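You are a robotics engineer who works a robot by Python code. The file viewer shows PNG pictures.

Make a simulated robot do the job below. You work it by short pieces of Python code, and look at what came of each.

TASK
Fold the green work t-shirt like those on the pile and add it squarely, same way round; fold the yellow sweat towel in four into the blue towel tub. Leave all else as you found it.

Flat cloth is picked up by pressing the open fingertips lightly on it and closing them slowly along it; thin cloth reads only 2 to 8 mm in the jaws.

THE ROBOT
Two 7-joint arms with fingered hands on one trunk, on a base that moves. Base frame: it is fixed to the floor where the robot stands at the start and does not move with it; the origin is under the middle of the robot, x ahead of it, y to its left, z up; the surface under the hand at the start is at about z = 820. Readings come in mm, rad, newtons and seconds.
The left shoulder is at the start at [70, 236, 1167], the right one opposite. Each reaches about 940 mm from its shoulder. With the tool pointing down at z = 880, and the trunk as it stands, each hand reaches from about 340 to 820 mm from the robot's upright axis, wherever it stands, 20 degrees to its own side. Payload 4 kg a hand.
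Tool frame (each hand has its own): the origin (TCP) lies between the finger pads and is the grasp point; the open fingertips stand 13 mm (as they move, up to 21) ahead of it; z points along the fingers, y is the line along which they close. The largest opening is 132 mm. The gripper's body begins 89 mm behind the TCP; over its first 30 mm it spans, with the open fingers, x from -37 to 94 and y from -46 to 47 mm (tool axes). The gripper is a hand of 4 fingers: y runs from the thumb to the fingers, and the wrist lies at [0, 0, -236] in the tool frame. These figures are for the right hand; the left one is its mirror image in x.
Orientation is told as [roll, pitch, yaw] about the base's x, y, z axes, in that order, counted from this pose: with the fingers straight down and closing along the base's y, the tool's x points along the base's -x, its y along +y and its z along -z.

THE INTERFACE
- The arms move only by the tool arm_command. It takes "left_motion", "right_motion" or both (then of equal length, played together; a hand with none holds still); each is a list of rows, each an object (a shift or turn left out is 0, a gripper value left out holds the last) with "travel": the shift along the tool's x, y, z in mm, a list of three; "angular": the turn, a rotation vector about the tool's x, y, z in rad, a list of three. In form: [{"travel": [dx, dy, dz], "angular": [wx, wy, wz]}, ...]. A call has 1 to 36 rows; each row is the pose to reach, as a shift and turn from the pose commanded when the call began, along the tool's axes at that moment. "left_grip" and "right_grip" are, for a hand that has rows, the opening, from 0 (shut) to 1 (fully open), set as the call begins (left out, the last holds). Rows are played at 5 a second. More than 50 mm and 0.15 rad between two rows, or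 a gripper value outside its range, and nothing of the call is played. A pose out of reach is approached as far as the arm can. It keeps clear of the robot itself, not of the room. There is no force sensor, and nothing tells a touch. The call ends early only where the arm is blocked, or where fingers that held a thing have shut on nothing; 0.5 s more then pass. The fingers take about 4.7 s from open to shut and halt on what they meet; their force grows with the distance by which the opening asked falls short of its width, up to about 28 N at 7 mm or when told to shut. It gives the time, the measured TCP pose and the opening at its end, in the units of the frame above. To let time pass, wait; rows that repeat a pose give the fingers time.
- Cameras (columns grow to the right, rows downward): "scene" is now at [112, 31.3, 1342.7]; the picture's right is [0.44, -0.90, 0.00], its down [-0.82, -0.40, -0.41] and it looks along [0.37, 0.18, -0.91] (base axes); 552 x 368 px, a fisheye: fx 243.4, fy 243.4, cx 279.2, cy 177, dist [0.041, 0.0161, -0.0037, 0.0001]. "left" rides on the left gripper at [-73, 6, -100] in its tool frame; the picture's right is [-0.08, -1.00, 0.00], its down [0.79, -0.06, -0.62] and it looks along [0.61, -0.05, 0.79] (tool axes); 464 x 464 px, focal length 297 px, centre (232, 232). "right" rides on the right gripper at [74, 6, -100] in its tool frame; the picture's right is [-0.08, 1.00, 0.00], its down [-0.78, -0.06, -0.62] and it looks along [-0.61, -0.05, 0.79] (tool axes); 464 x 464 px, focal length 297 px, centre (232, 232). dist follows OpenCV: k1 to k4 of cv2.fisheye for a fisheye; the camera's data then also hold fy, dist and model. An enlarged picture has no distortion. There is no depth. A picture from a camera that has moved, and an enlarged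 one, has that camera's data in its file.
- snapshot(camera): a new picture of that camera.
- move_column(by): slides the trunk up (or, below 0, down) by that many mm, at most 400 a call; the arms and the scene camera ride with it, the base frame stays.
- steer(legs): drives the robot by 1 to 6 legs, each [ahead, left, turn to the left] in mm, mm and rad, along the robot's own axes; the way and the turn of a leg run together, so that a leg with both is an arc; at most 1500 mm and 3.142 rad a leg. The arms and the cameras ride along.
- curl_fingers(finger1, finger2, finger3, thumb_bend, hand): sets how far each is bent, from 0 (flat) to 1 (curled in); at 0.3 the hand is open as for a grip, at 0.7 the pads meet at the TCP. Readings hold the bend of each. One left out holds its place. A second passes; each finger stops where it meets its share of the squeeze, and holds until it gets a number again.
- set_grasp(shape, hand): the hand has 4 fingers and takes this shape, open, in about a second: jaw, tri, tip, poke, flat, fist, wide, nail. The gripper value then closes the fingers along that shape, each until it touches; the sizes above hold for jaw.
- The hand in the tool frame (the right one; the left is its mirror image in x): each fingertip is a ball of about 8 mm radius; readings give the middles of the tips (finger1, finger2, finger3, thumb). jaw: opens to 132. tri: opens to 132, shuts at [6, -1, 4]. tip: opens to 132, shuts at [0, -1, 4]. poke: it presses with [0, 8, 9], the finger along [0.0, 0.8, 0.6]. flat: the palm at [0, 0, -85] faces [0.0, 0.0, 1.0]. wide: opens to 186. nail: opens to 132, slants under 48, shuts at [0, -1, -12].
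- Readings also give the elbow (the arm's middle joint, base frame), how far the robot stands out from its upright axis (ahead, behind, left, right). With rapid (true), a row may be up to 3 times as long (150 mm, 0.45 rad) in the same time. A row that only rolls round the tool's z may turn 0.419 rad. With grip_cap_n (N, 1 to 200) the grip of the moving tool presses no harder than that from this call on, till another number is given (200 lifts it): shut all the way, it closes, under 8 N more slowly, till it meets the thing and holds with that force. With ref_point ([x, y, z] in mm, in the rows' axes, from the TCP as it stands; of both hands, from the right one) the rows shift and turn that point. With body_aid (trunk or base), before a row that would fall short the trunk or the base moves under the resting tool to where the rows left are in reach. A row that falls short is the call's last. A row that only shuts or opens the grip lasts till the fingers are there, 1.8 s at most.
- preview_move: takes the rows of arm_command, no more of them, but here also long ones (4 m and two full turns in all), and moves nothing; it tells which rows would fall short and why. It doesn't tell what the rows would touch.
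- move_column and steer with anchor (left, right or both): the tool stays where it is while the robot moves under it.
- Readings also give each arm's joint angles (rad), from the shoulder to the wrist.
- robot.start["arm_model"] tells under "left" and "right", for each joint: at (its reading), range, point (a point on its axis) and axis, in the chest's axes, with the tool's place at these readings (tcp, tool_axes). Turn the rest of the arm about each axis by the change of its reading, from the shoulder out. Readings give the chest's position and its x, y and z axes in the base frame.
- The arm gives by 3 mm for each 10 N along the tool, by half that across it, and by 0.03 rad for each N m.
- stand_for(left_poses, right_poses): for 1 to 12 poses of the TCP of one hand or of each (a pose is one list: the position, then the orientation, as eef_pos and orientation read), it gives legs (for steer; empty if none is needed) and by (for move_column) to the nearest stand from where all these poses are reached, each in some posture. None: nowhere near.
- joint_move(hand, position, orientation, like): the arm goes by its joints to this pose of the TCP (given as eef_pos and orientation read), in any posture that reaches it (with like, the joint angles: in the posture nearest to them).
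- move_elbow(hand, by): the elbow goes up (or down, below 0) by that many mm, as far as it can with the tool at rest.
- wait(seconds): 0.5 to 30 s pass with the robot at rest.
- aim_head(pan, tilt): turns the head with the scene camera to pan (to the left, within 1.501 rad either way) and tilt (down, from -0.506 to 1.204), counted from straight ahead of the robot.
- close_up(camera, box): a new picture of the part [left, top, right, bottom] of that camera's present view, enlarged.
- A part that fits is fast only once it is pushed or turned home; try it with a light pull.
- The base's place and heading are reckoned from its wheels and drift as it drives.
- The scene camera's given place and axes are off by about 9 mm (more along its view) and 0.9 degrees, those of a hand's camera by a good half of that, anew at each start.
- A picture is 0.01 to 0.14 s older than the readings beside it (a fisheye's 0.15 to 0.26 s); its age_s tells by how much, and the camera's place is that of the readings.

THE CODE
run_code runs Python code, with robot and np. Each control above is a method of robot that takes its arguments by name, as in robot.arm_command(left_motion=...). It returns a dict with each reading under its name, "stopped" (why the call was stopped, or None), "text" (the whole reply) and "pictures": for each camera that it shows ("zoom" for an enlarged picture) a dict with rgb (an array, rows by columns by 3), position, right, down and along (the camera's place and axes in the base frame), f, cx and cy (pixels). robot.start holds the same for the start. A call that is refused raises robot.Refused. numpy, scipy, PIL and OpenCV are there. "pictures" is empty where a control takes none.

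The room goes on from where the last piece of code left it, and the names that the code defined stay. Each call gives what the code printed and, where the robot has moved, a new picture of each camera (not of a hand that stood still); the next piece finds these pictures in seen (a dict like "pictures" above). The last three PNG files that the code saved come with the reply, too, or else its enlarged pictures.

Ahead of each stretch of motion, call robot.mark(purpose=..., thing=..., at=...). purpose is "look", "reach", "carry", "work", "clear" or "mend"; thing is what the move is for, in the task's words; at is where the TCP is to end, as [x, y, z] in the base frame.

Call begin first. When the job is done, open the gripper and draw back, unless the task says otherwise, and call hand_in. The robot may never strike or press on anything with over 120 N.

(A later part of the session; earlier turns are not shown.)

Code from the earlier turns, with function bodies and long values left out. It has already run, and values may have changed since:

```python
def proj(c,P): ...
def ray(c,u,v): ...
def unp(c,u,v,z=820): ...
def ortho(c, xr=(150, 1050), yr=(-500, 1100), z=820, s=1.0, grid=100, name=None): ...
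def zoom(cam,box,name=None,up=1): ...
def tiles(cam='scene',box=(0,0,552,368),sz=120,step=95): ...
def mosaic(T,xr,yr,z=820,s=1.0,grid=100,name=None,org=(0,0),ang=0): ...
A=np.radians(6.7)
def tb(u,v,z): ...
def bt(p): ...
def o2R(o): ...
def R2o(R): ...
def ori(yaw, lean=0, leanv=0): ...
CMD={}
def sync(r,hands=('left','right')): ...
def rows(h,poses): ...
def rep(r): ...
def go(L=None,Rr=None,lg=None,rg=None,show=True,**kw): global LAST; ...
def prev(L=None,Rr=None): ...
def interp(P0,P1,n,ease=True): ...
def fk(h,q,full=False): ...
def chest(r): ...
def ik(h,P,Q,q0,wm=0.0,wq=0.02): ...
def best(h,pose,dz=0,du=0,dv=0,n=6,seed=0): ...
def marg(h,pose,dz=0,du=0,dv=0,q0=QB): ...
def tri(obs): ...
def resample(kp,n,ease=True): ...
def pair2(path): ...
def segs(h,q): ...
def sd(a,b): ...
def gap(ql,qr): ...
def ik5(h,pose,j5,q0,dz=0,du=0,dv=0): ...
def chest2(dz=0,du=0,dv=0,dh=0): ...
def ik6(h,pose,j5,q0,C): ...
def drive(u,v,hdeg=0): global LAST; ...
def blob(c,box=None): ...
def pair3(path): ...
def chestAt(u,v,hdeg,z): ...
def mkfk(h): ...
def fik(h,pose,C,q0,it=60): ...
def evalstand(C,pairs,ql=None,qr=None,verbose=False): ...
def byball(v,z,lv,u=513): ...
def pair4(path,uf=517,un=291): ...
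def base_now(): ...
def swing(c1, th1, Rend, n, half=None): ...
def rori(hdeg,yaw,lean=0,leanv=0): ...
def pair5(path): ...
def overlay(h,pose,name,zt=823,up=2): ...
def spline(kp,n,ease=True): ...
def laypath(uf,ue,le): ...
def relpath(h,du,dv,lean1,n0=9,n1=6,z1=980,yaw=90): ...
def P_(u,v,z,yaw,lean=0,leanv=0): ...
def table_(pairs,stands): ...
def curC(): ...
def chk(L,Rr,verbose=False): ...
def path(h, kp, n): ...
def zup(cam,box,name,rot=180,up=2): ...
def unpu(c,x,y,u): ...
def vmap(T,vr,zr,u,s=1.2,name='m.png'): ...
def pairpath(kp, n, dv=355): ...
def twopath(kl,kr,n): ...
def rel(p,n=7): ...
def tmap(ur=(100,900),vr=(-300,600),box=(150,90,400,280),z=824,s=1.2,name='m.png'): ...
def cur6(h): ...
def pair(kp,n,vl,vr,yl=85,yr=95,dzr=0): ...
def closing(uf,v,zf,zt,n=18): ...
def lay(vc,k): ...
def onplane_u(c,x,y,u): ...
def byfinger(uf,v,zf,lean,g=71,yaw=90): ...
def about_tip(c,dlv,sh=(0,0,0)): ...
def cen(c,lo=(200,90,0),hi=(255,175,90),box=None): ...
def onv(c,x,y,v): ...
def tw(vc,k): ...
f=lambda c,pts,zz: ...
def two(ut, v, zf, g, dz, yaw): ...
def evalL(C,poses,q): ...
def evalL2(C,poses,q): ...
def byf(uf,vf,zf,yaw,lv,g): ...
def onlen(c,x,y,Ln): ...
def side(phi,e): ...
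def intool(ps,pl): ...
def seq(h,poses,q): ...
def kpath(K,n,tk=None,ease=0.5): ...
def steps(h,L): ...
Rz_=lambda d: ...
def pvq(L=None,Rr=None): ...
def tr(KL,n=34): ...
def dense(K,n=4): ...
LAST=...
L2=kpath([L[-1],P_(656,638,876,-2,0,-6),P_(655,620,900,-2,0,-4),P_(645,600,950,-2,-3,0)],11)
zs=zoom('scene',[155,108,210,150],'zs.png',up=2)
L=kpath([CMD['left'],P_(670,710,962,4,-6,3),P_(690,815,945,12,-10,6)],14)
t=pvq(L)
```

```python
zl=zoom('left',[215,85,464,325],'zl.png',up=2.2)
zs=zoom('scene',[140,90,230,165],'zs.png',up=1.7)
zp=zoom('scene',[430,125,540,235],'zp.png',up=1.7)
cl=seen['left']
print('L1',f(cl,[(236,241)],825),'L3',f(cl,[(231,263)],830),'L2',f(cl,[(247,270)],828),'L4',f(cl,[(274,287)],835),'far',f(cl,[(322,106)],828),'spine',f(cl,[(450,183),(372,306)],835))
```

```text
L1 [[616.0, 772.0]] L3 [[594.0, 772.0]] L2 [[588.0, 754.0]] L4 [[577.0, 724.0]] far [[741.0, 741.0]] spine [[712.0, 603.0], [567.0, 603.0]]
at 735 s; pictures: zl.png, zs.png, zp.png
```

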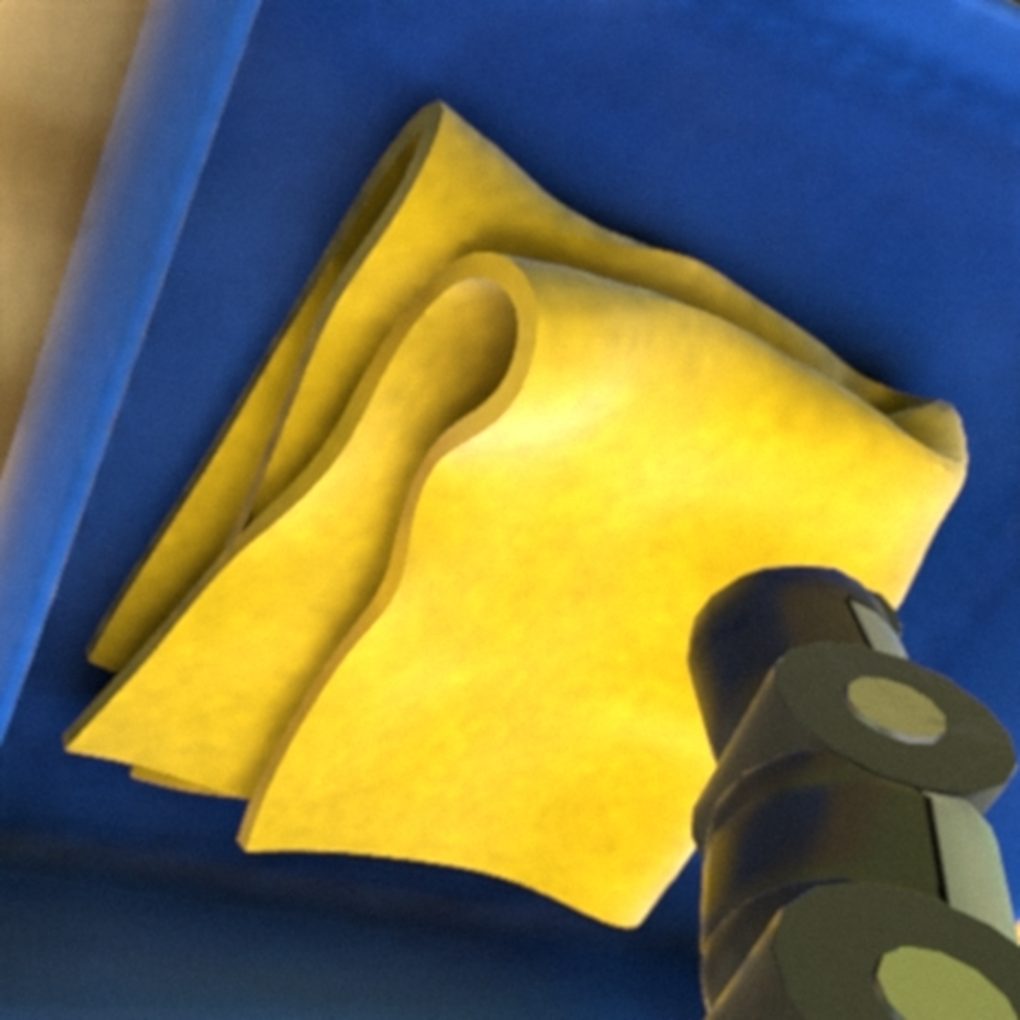

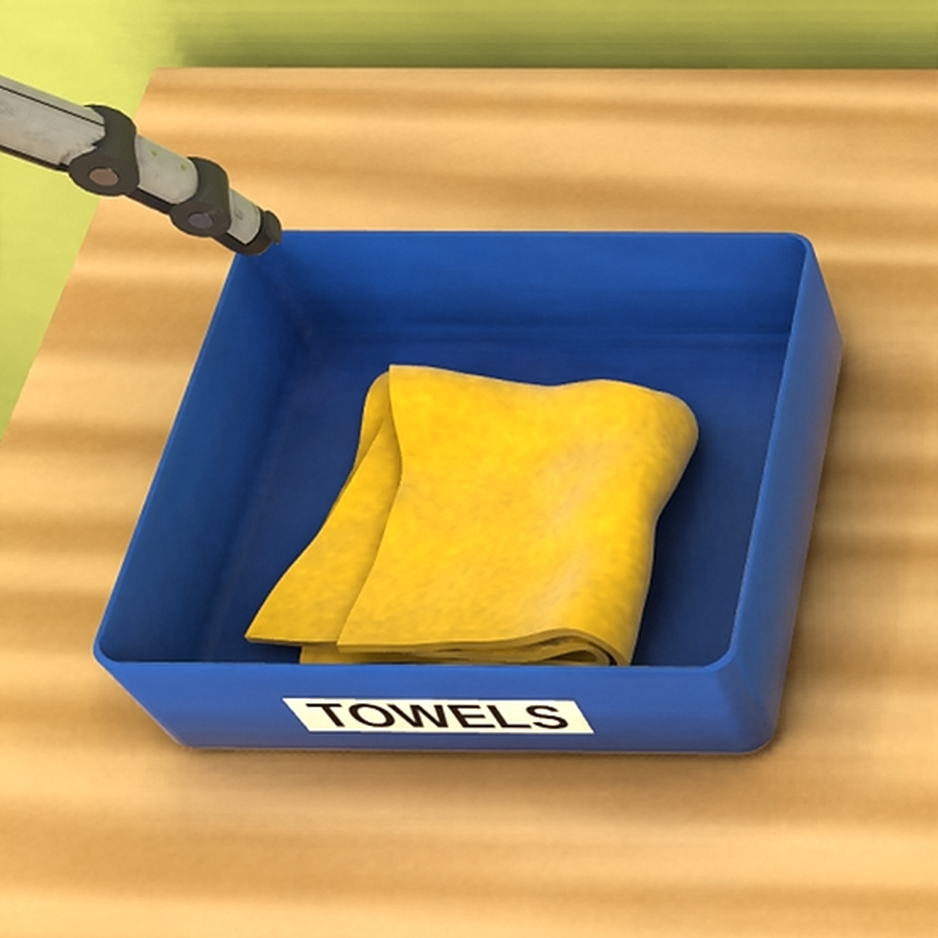

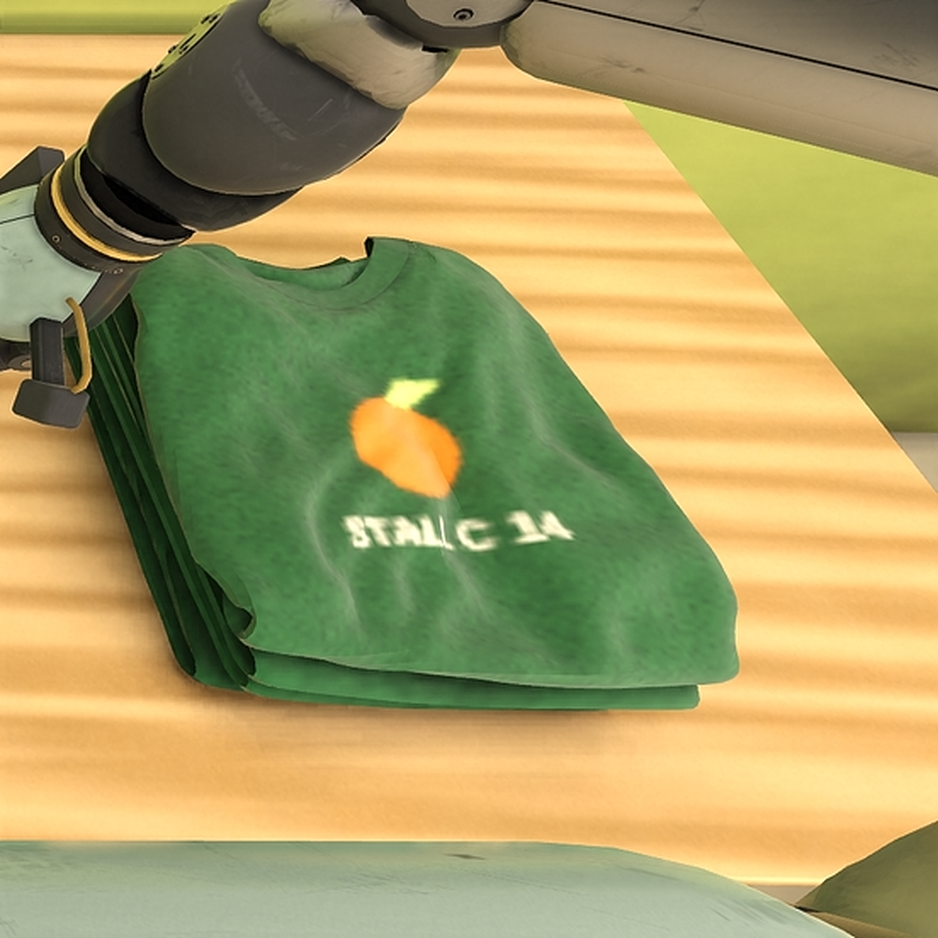

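```python
for nm,a,b in [('L4',(243,848),(338,649)),('L3',(66,745),(246,638)),('loop top',(520,290),(390,366)),('L4 kink',(425,465),(402,478)),('spine far',(960,440),(692,415)),('spine near top',(610,920),(565,632))]:
    print(nm,tri([(zl,a[0]/2.2,a[1]/2.2),(zs,b[0]/1.7,b[1]/1.7)]))
for z_ in (826,832,838): print(z_,f(zl,[(88/2.2,657/2.2),(66/2.2,745/2.2),(132/2.2,772/2.2),(243/2.2,848/2.2),(440/2.2,102/2.2)],z_))
mosaic([zl],(540,780),(560,820),z=832,s=3.5,grid=50,ang=A,name='m.png');
```

```text
L4 (array([580.1, 725.3, 839.3]), [[1.5, -0.7], [-1.2, 0.7]])
L3 (array([594.5, 770.2, 827.2]), [[2.9, -1.3], [-2.4, 1.1]])
loop top (array([715.7, 725.2, 848.9]), [[-5.0, 2.4], [1.9, -2.1]])
L4 kink (array([674.2, 719. , 830.1]), [[-7.2, 3.2], [3.7, -3.3]])
spine far (array([704.7, 604.2, 833.3]), [[-12.1, 4.2], [3.3, -6.2]])
spine near top (array([579.3, 632.5, 851.2]), [[-2.7, 0.8], [1.7, -1.5]])
826 [[617.0, 772.0], [593.0, 771.0], [588.0, 753.0], [569.0, 718.0], [742.0, 740.0]]
832 [[620.0, 774.0], [597.0, 773.0], [592.0, 756.0], [574.0, 722.0], [742.0, 743.0]]
838 [[623.0, 776.0], [601.0, 775.0], [596.0, 758.0], [579.0, 725.0], [742.0, 746.0]]
at 735 s; pictures: m.png
```

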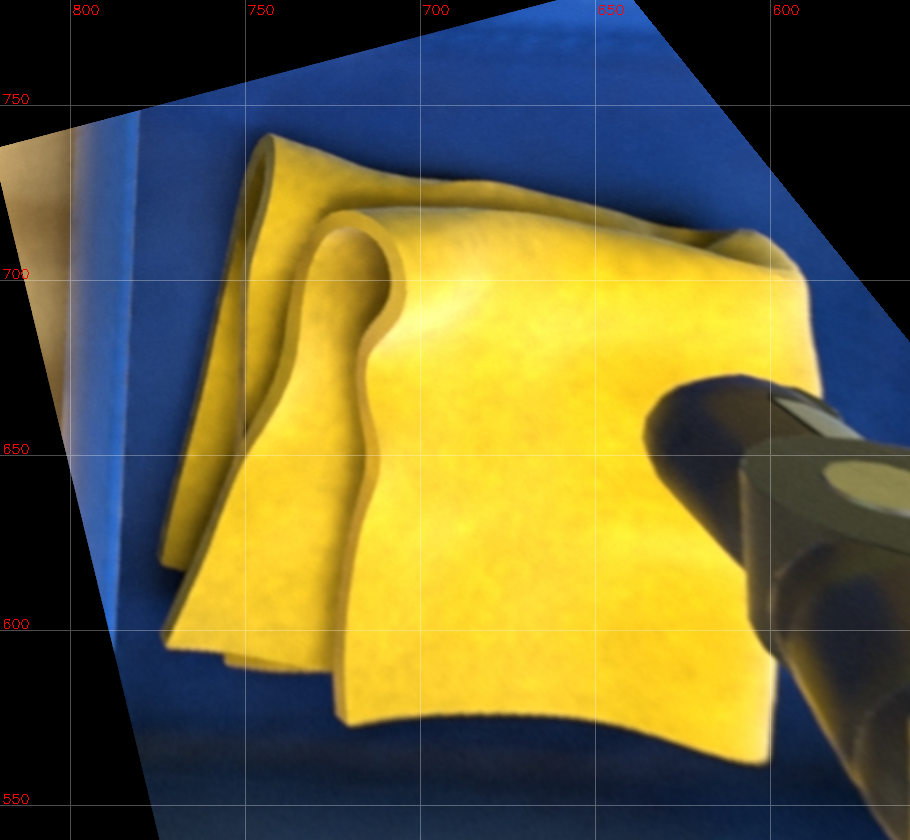

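```python
L=kpath([CMD['left'],P_(650,770,950,6,-8,5),P_(606,726,915,0,-5,3),P_(598,721,868,-2,-5,3)],20,[0,0.45,0.75,1])
t=pvq(L);print(t,steps('left',L))
if 'every row' in t:
    robot.mark(purpose='mend',thing='yellow sweat towel (lagging top corner)',at=tb(598,721,848).tolist())
    r=go(L,lg=0.257)
    zl=zoom('left',[90,70,370,330],'zl.png',up=2.2)
    zs=zoom('scene',[150,115,195,155],'zs.png',up=1.8)
    mosaic([zl],(540,700),(660,820),z=836,s=5,grid=20,ang=A,name='m.png');
```

```text
every row is in reach (np.float64(17.8), 0.027)
t 739.7 stopped None
left uvz [598.8 721.7 867.4] err [ 0.8  0.7 -0.6] rot [-0.002  0.002  0.005] w 34.3 bend [0.6, 0.6, 0.6, 0.59]
   tips [[-23.4, 24.8, 4.9], [0.3, 24.3, 5.0], [22.7, 25.4, 5.1], [-0.7, -27.2, 3.1]] j [1.588, 0.836, -2.075, 1.309, -0.993, 0.134, -2.635]
right uvz [430.1  -8.7 980.9] err [0.1 1.3 0.9] rot [ 0.003 -0.003 -0.   ] w 31.6 bend [0.61, 0.6, 0.61, 0.61]
   tips [[22.7, 24.2, 5.1], [-0.6, 23.5, 4.8], [-22.7, 24.1, 5.0], [0.4, -25.0, 4.0]] j [1.965, 1.223, -2.124, 2.096, -1.22, 0.017, 0.99]
at 740 s; pictures: scene, left, zl.png, zs.png, m.png
```

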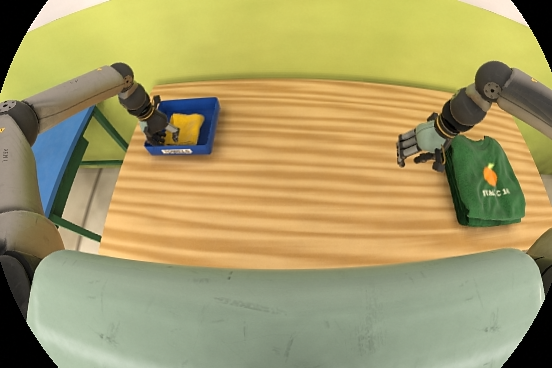

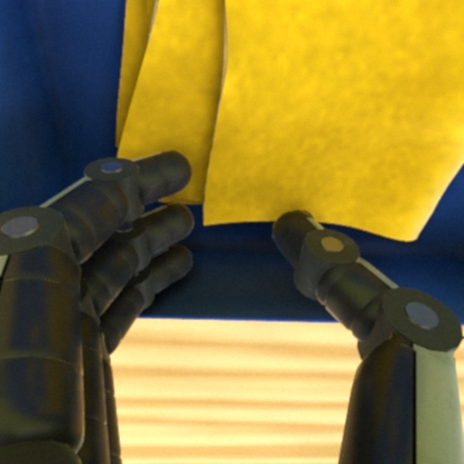

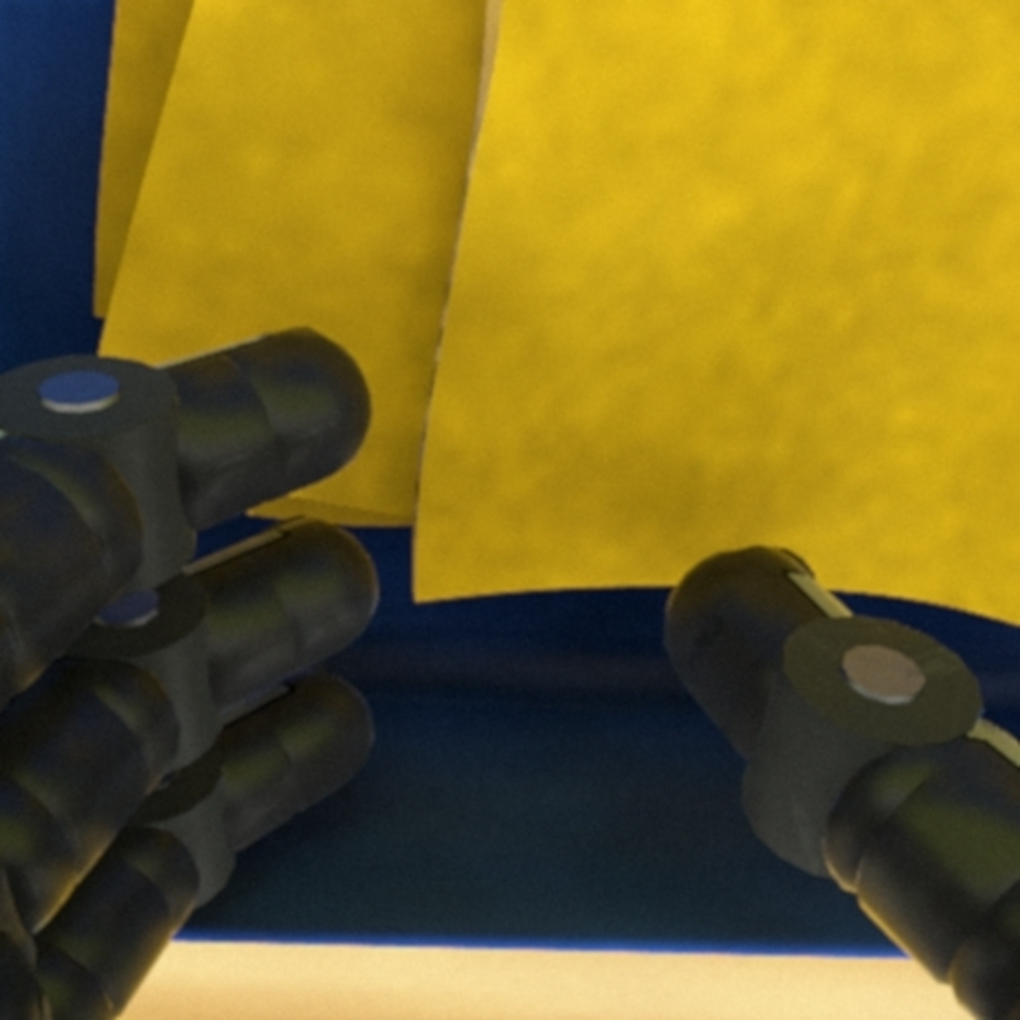

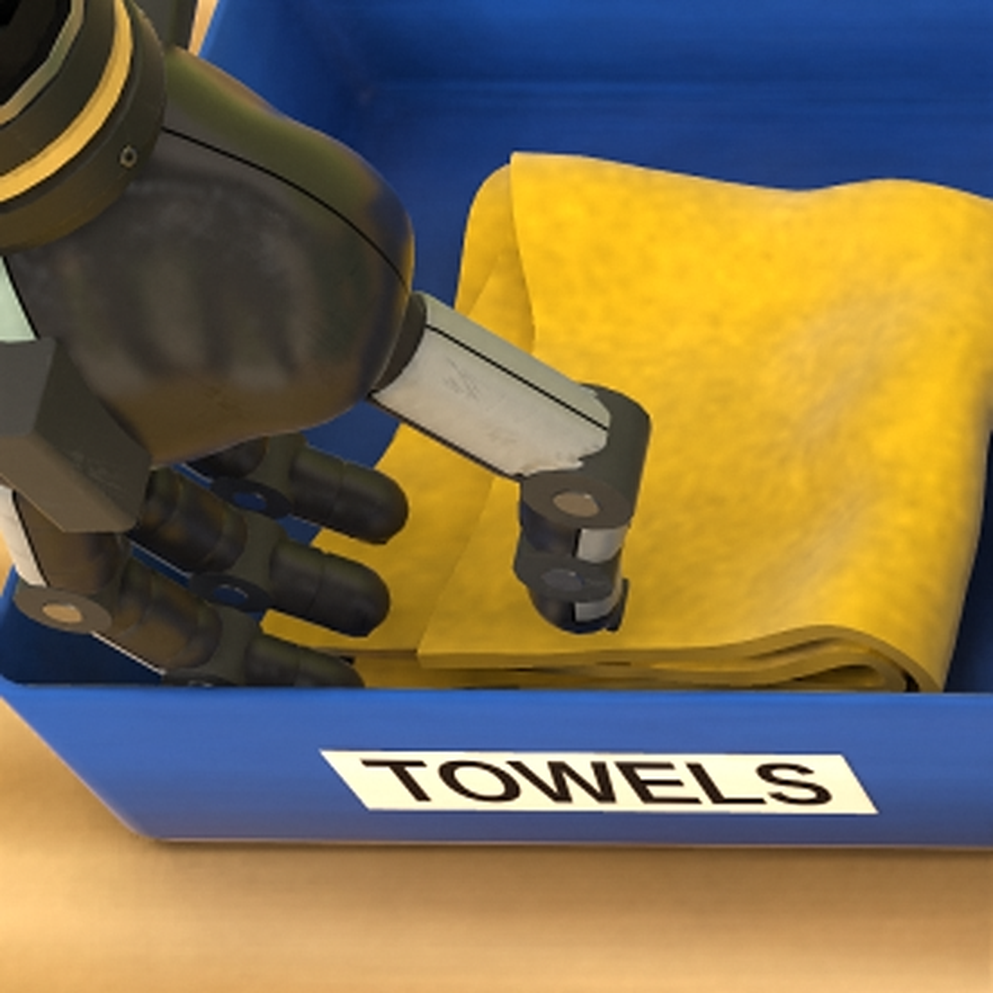

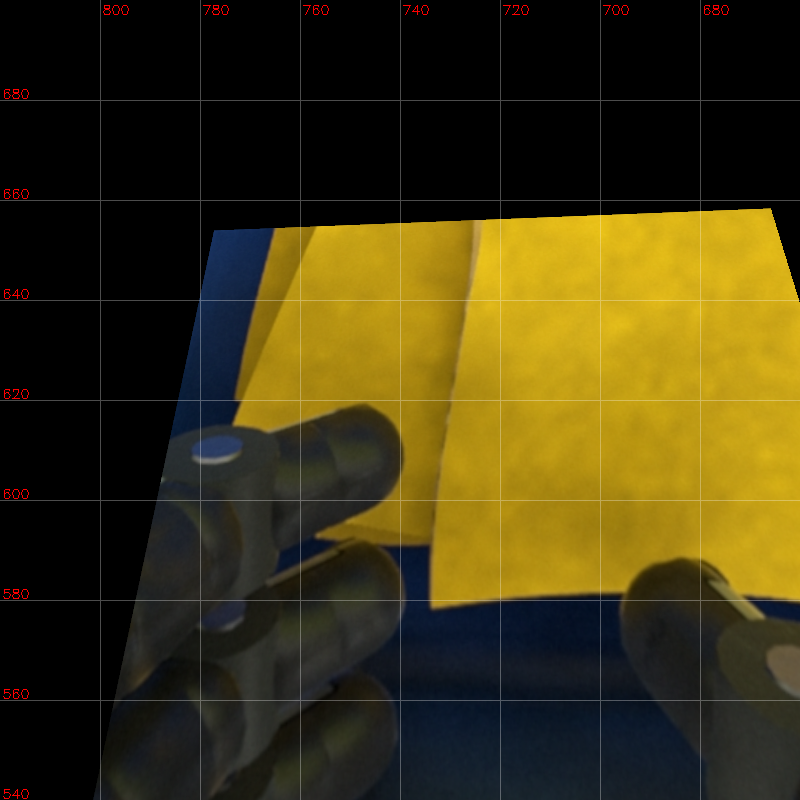

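```python
print('near rim',f(zl,[(175/2.2,940/2.2),(900/2.2,957/2.2)],878))
L=kpath([CMD['left'],P_(602,723,856,-3,-3,2),P_(602,723,847.5,-3,-3,2)],5)
r=go(L)
zl=zoom('left',[90,70,370,330],'zl.png',up=2.2)
zs=zoom('scene',[145,115,190,155],'zs.png',up=1.8)
```

```text
near rim [[554.0, 763.0], [549.0, 668.0]]
t 741.0 stopped None
left uvz [602.5 723.1 848.2] err [0.5 0.1 0.7] rot [-0.003  0.    -0.002] w 34.3 bend [0.6, 0.6, 0.6, 0.59]
   tips [[-23.4, 24.8, 4.9], [0.3, 24.3, 5.0], [22.7, 25.4, 5.1], [-0.2, -25.9, 2.6]] j [1.55, 0.77, -2.094, 1.21, -0.99, 0.175, -2.676]
right uvz [429.8  -8.9 981. ] err [-0.2  1.1  1. ] rot [ 0.003 -0.003 -0.   ] w 31.6 bend [0.61, 0.6, 0.61, 0.61]
   tips [[22.7, 24.2, 5.1], [-0.6, 23.5, 4.8], [-22.7, 24.1, 5.0], [0.4, -25.0, 4.0]] j [1.965, 1.223, -2.124, 2.096, -1.22, 0.017, 0.99]
at 741 s; pictures: scene, left, zl.png, zs.png
```

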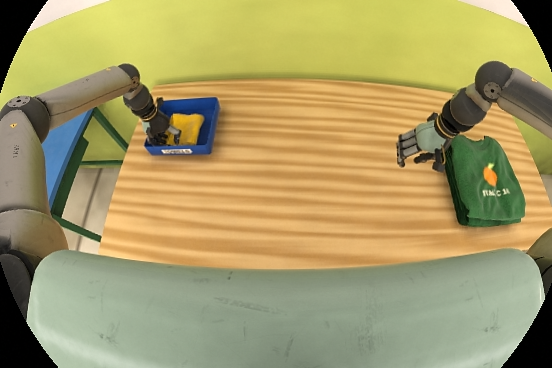

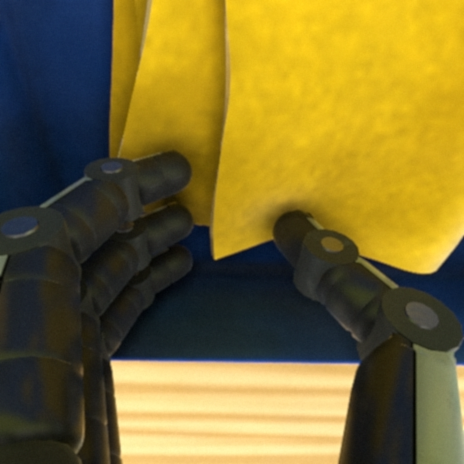

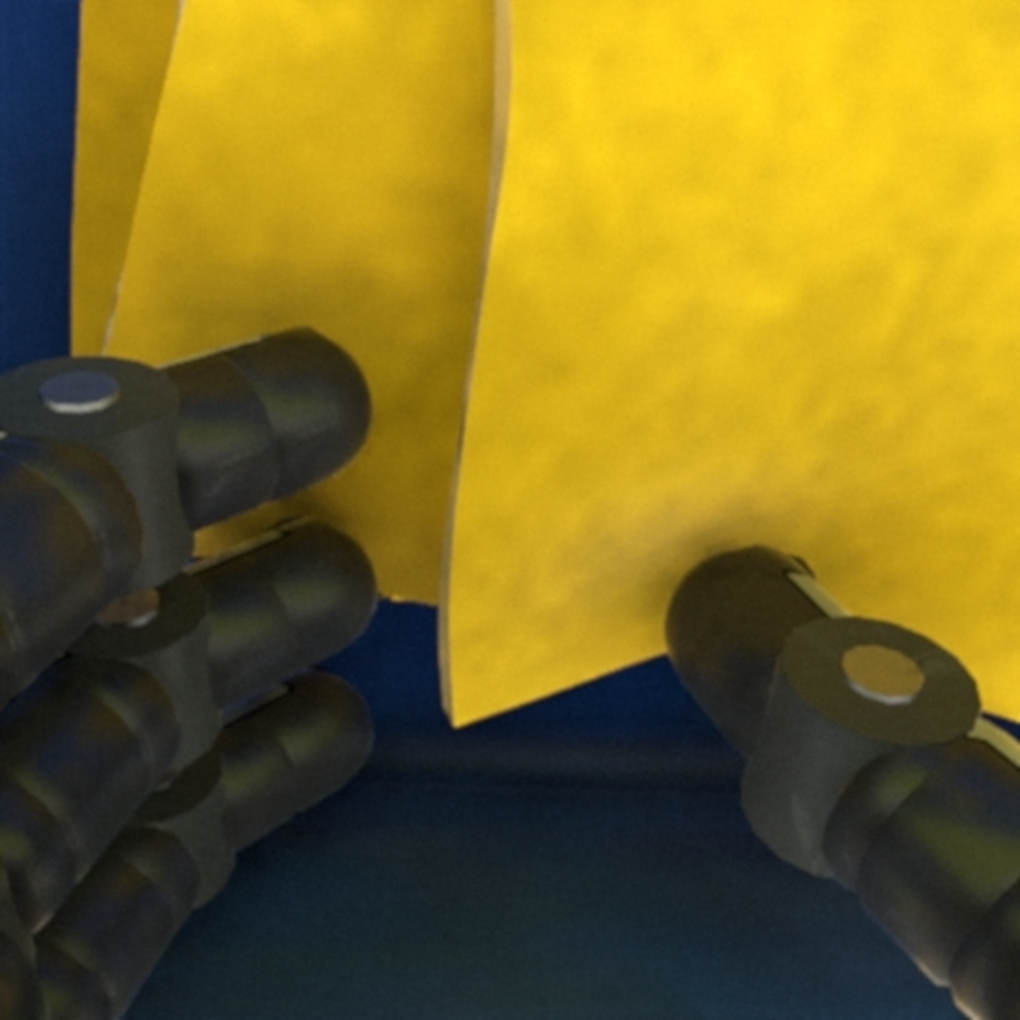

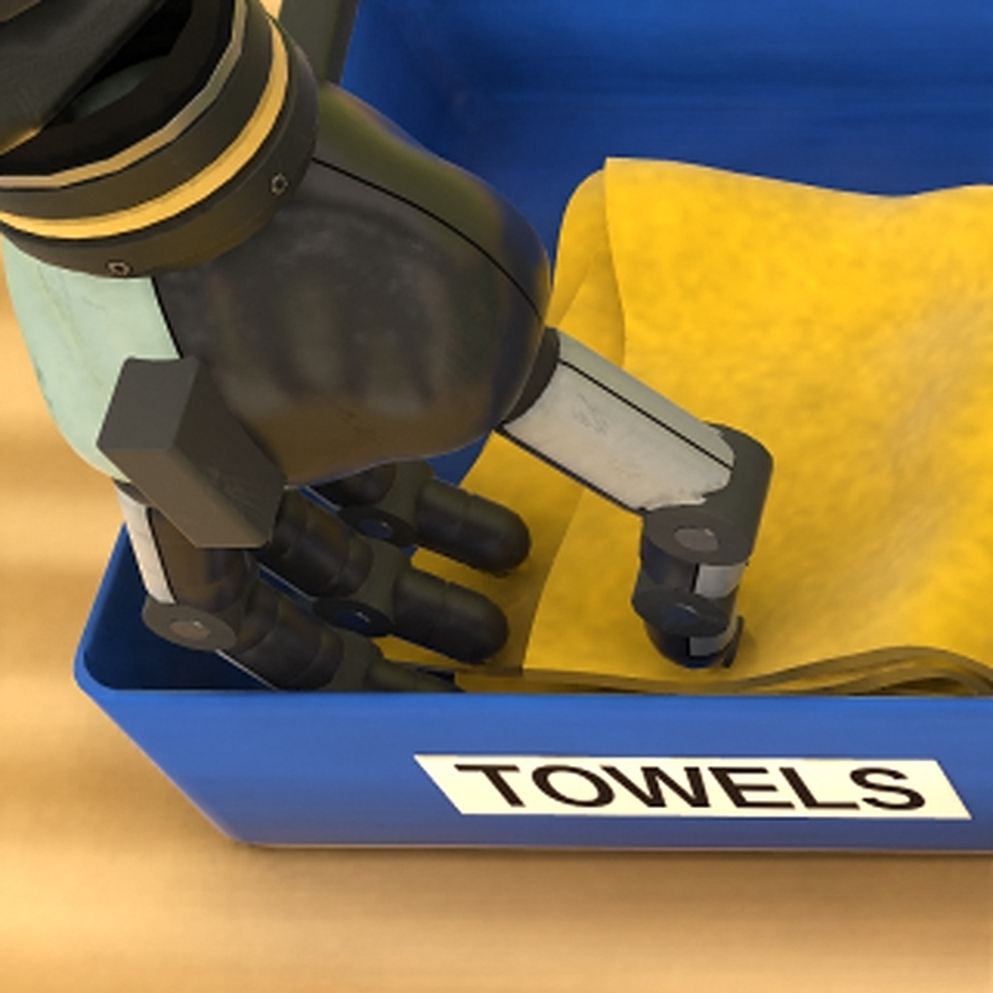

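```python
for nm,a,b in [('L4 corner',(453,726),(523,671)),('finger2',(305,592),(468,622)),('finger1',(290,410),(490,535)),('thumb',(740,625),(690,630))]:
    print(nm,tri([(zl,a[0]/2.2,a[1]/2.2),(zs,b[0]/1.8,b[1]/1.8)]))
p=np.array(LAST['left_eef_pos']);R=o2R(LAST['left_orientation'])
for t_ in LAST['left_fingertips']: print(bt(p+R@np.array(t_)).round(1))
```

```text
L4 corner (array([578.8, 726.7, 839.8]), [[13.2, -6.6], [-12.2, 1.1]])
finger2 (array([596.4, 745. , 834.1]), [[15.1, -6.9], [-13.0, 0.3]])
finger1 (array([620.5, 745.2, 832.7]), [[14.7, -6.7], [-11.3, 0.7]])
thumb (array([591.1, 691.6, 836.3]), [[4.8, -2.5], [-3.8, 1.3]])
[627.5 746.4 843.7]
[603.8 747.2 842.3]
[581.5 749.5 841. ]
[601.4 697.2 846.5]
at 741 s; pictures: none, as the robot has not moved
```

```python
robot.mark(purpose='mend',thing='yellow sweat towel (lagging top corner)',at=tb(601,707,848).tolist())
L=[P_(602-0.052*s,723-s,847.7+0.03*s,-3,-3,2) for s in [2.5,5.3,8.1,10.9,13.7,15.8,16.3,16.3]]
r=go(L,lg=0.008)
zl=zoom('left',[90,70,370,330],'zl.png',up=2.2)
zs=zoom('scene',[150,115,195,155],'zs.png',up=1.8)
```

```text
t 743.0 stopped None
left uvz [602.4 707.5 849.8] err [1.2 0.8 1.6] rot [-0.001 -0.002 -0.002] w 0.0 bend [0.7, 0.68, 0.73, 0.68]
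   tips [[-23.2, 5.7, 5.9], [0.3, 10.0, 6.0], [22.6, 0.1, 5.0], [0.1, -14.2, 3.6]] j [1.55, 0.757, -2.084, 1.236, -0.997, 0.154, -2.642]
right uvz [430.   -8.9 980.8] err [-0.   1.1  0.8] rot [ 0.003 -0.003 -0.   ] w 31.6 bend [0.61, 0.6, 0.61, 0.61]
   tips [[22.7, 24.2, 5.1], [-0.6, 23.5, 4.8], [-22.7, 24.1, 5.0], [0.4, -25.0, 4.0]] j [1.965, 1.222, -2.124, 2.094, -1.22, 0.017, 0.99]
at 743 s; pictures: scene, left, zl.png, zs.png
```

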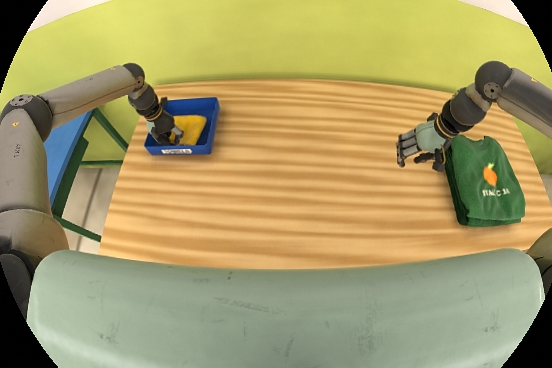

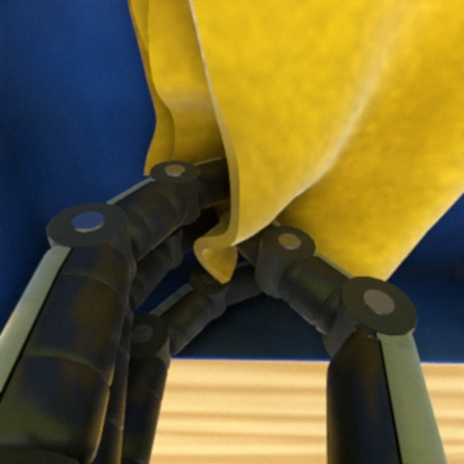

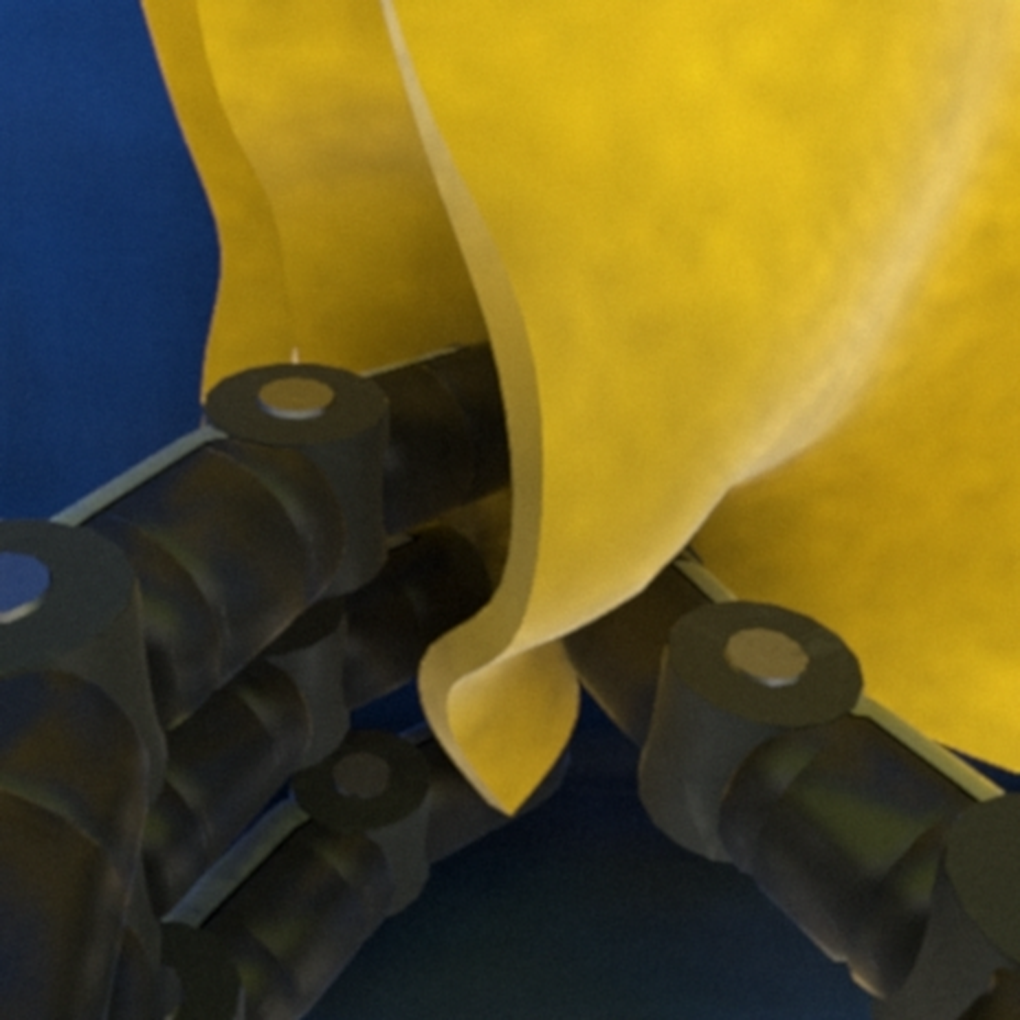

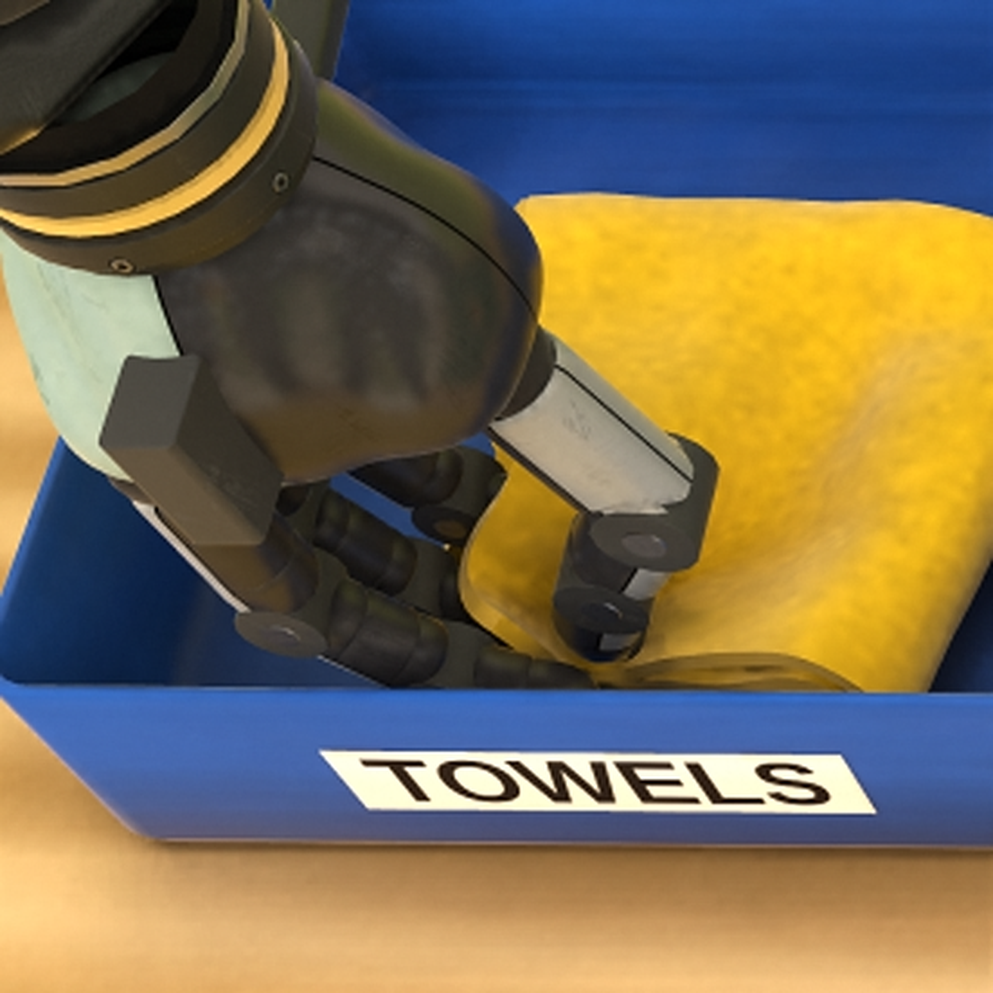

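```python
L=kpath([CMD['left'],P_(602,709,855,-3,-3,2),P_(602,711,856,-3,-3,2)],5)
r=go(L,lg=0.13)
zl=zoom('left',[90,70,370,330],'zl.png',up=2.2)
zs=zoom('scene',[150,115,205,155],'zs.png',up=1.8)
```

```text
t 744.9 stopped None
left uvz [602.4 711.3 855.8] err [ 0.4  0.3 -0.2] rot [-0.001  0.002 -0.002] w 14.5 bend [0.68, 0.68, 0.69, 0.67]
   tips [[-22.5, 13.1, 4.3], [-0.2, 12.2, 4.0], [23.6, 10.3, 3.4], [0.1, -11.1, 0.3]] j [1.564, 0.766, -2.084, 1.241, -1.009, 0.159, -2.649]
right uvz [430.1  -8.8 980.9] err [0.1 1.2 0.9] rot [ 0.003 -0.003 -0.   ] w 31.6 bend [0.61, 0.6, 0.61, 0.61]
   tips [[22.7, 24.2, 5.1], [-0.6, 23.5, 4.8], [-22.7, 24.1, 5.0], [0.4, -25.0, 4.0]] j [1.965, 1.223, -2.124, 2.096, -1.22, 0.017, 0.99]
at 745 s; pictures: scene, left, zl.png, zs.png
```

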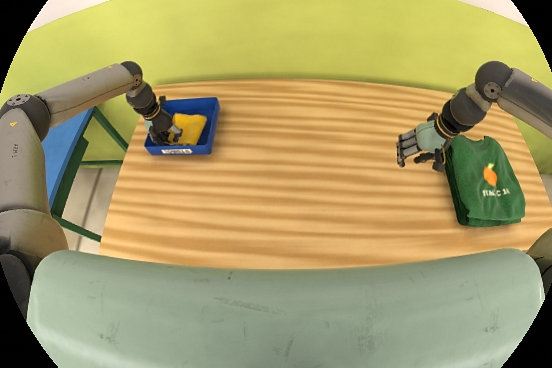

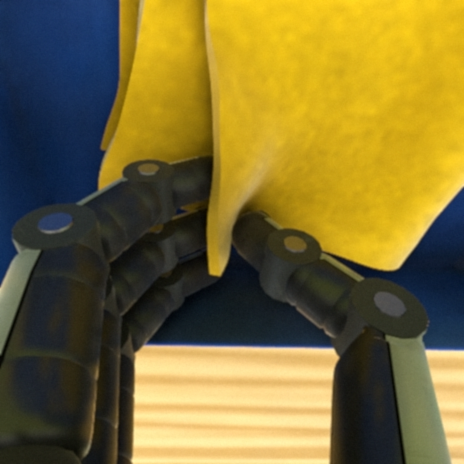

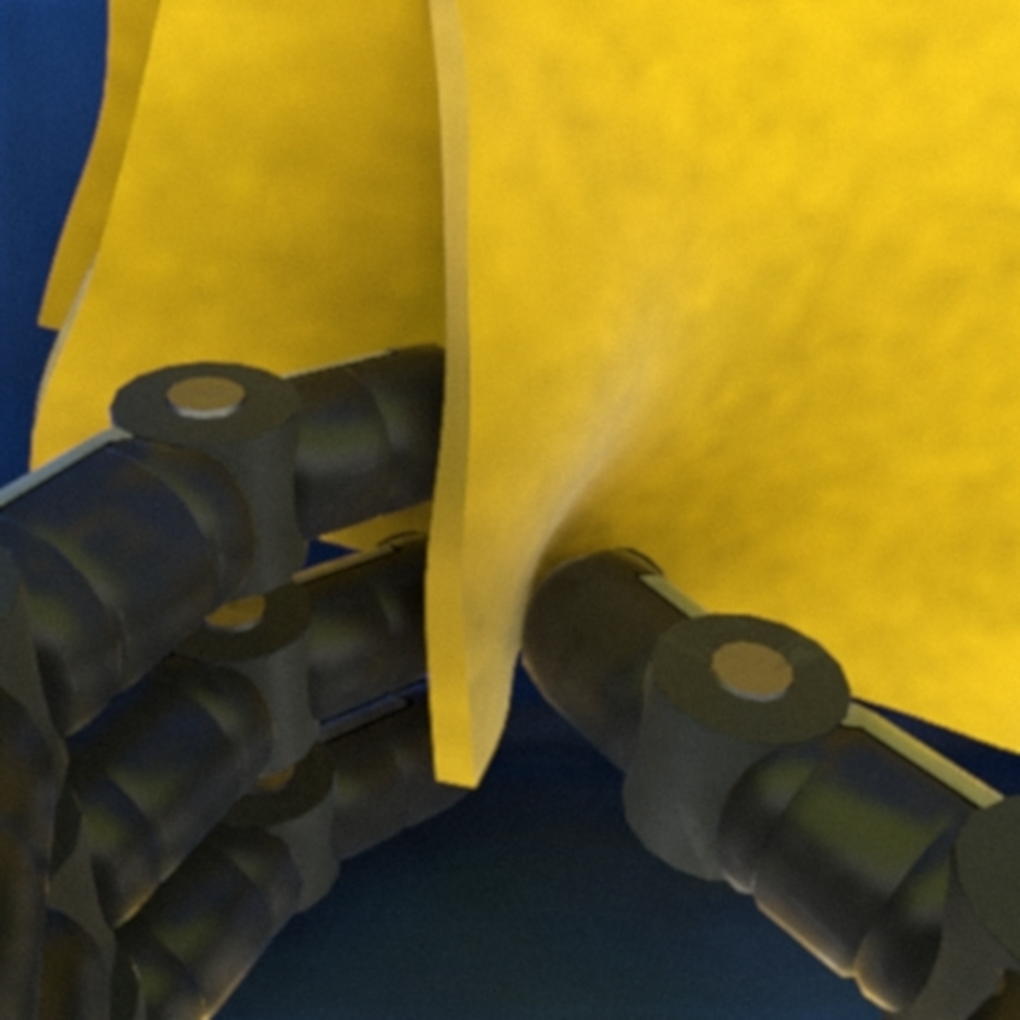

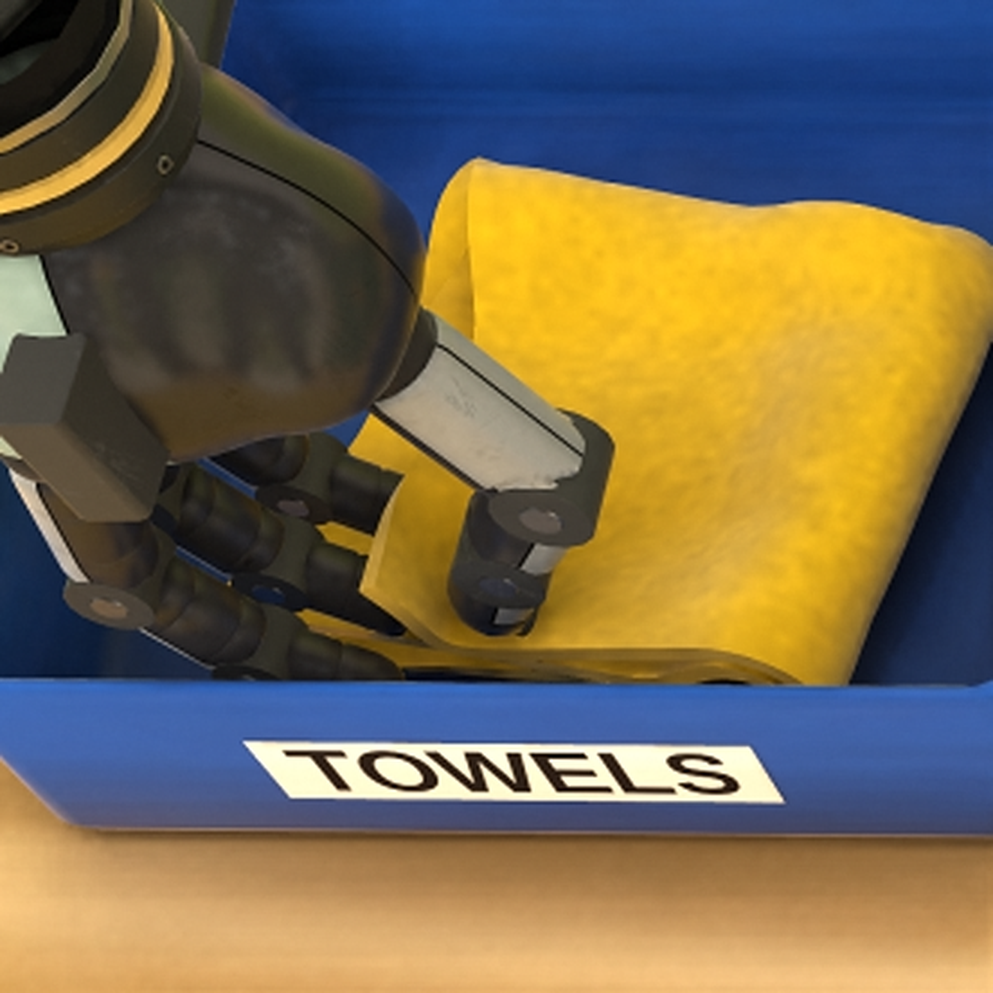

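```python
r=robot.curl_fingers(finger2=0.76,thumb_bend=0.75,finger1=0.68,finger3=0.68,hand='left');LAST=r;print(r['left_fingertips'])
L=kpath([CMD['left'],P_(606,723,855,-3,-3,3),P_(611,735,854,-3,-3,4)],7)
robot.mark(purpose='mend',thing='yellow sweat towel (lagging top corner)',at=L[-1][0].tolist())
r=go(L)
zl=zoom('left',[0,0,464,400],'zl.png',up=2)
zs=zoom('scene',[150,108,215,155],'zs.png',up=1.8)
mosaic([zl],(540,700),(600,820),z=832,s=4,grid=20,ang=A,name='m.png');
```

```text
[[-22.9, 12.0, 4.7], [0.0, 10.9, 3.9], [22.9, 12.5, 4.6], [0.7, -8.3, 2.0]]
t 747.9 stopped None
left uvz [611.4 735.6 853.9] err [ 0.4  0.6 -0.1] rot [ 0.001  0.002 -0.002] w 15.6 bend [0.68, 0.69, 0.68, 0.69]
   tips [[-22.9, 12.0, 4.7], [0.0, 10.9, 3.9], [22.9, 12.5, 4.6], [0.7, -8.3, 2.0]] j [1.55, 0.77, -2.094, 1.14, -0.986, 0.239, -2.731]
right uvz [430.   -8.8 980.9] err [0.  1.2 0.9] rot [ 0.003 -0.003 -0.   ] w 31.6 bend [0.61, 0.6, 0.61, 0.61]
   tips [[22.7, 24.2, 5.1], [-0.6, 23.5, 4.8], [-22.7, 24.1, 5.0], [0.4, -25.0, 4.0]] j [1.965, 1.223, -2.124, 2.096, -1.22, 0.017, 0.99]
at 748 s; pictures: scene, left, zl.png, zs.png, m.png
```

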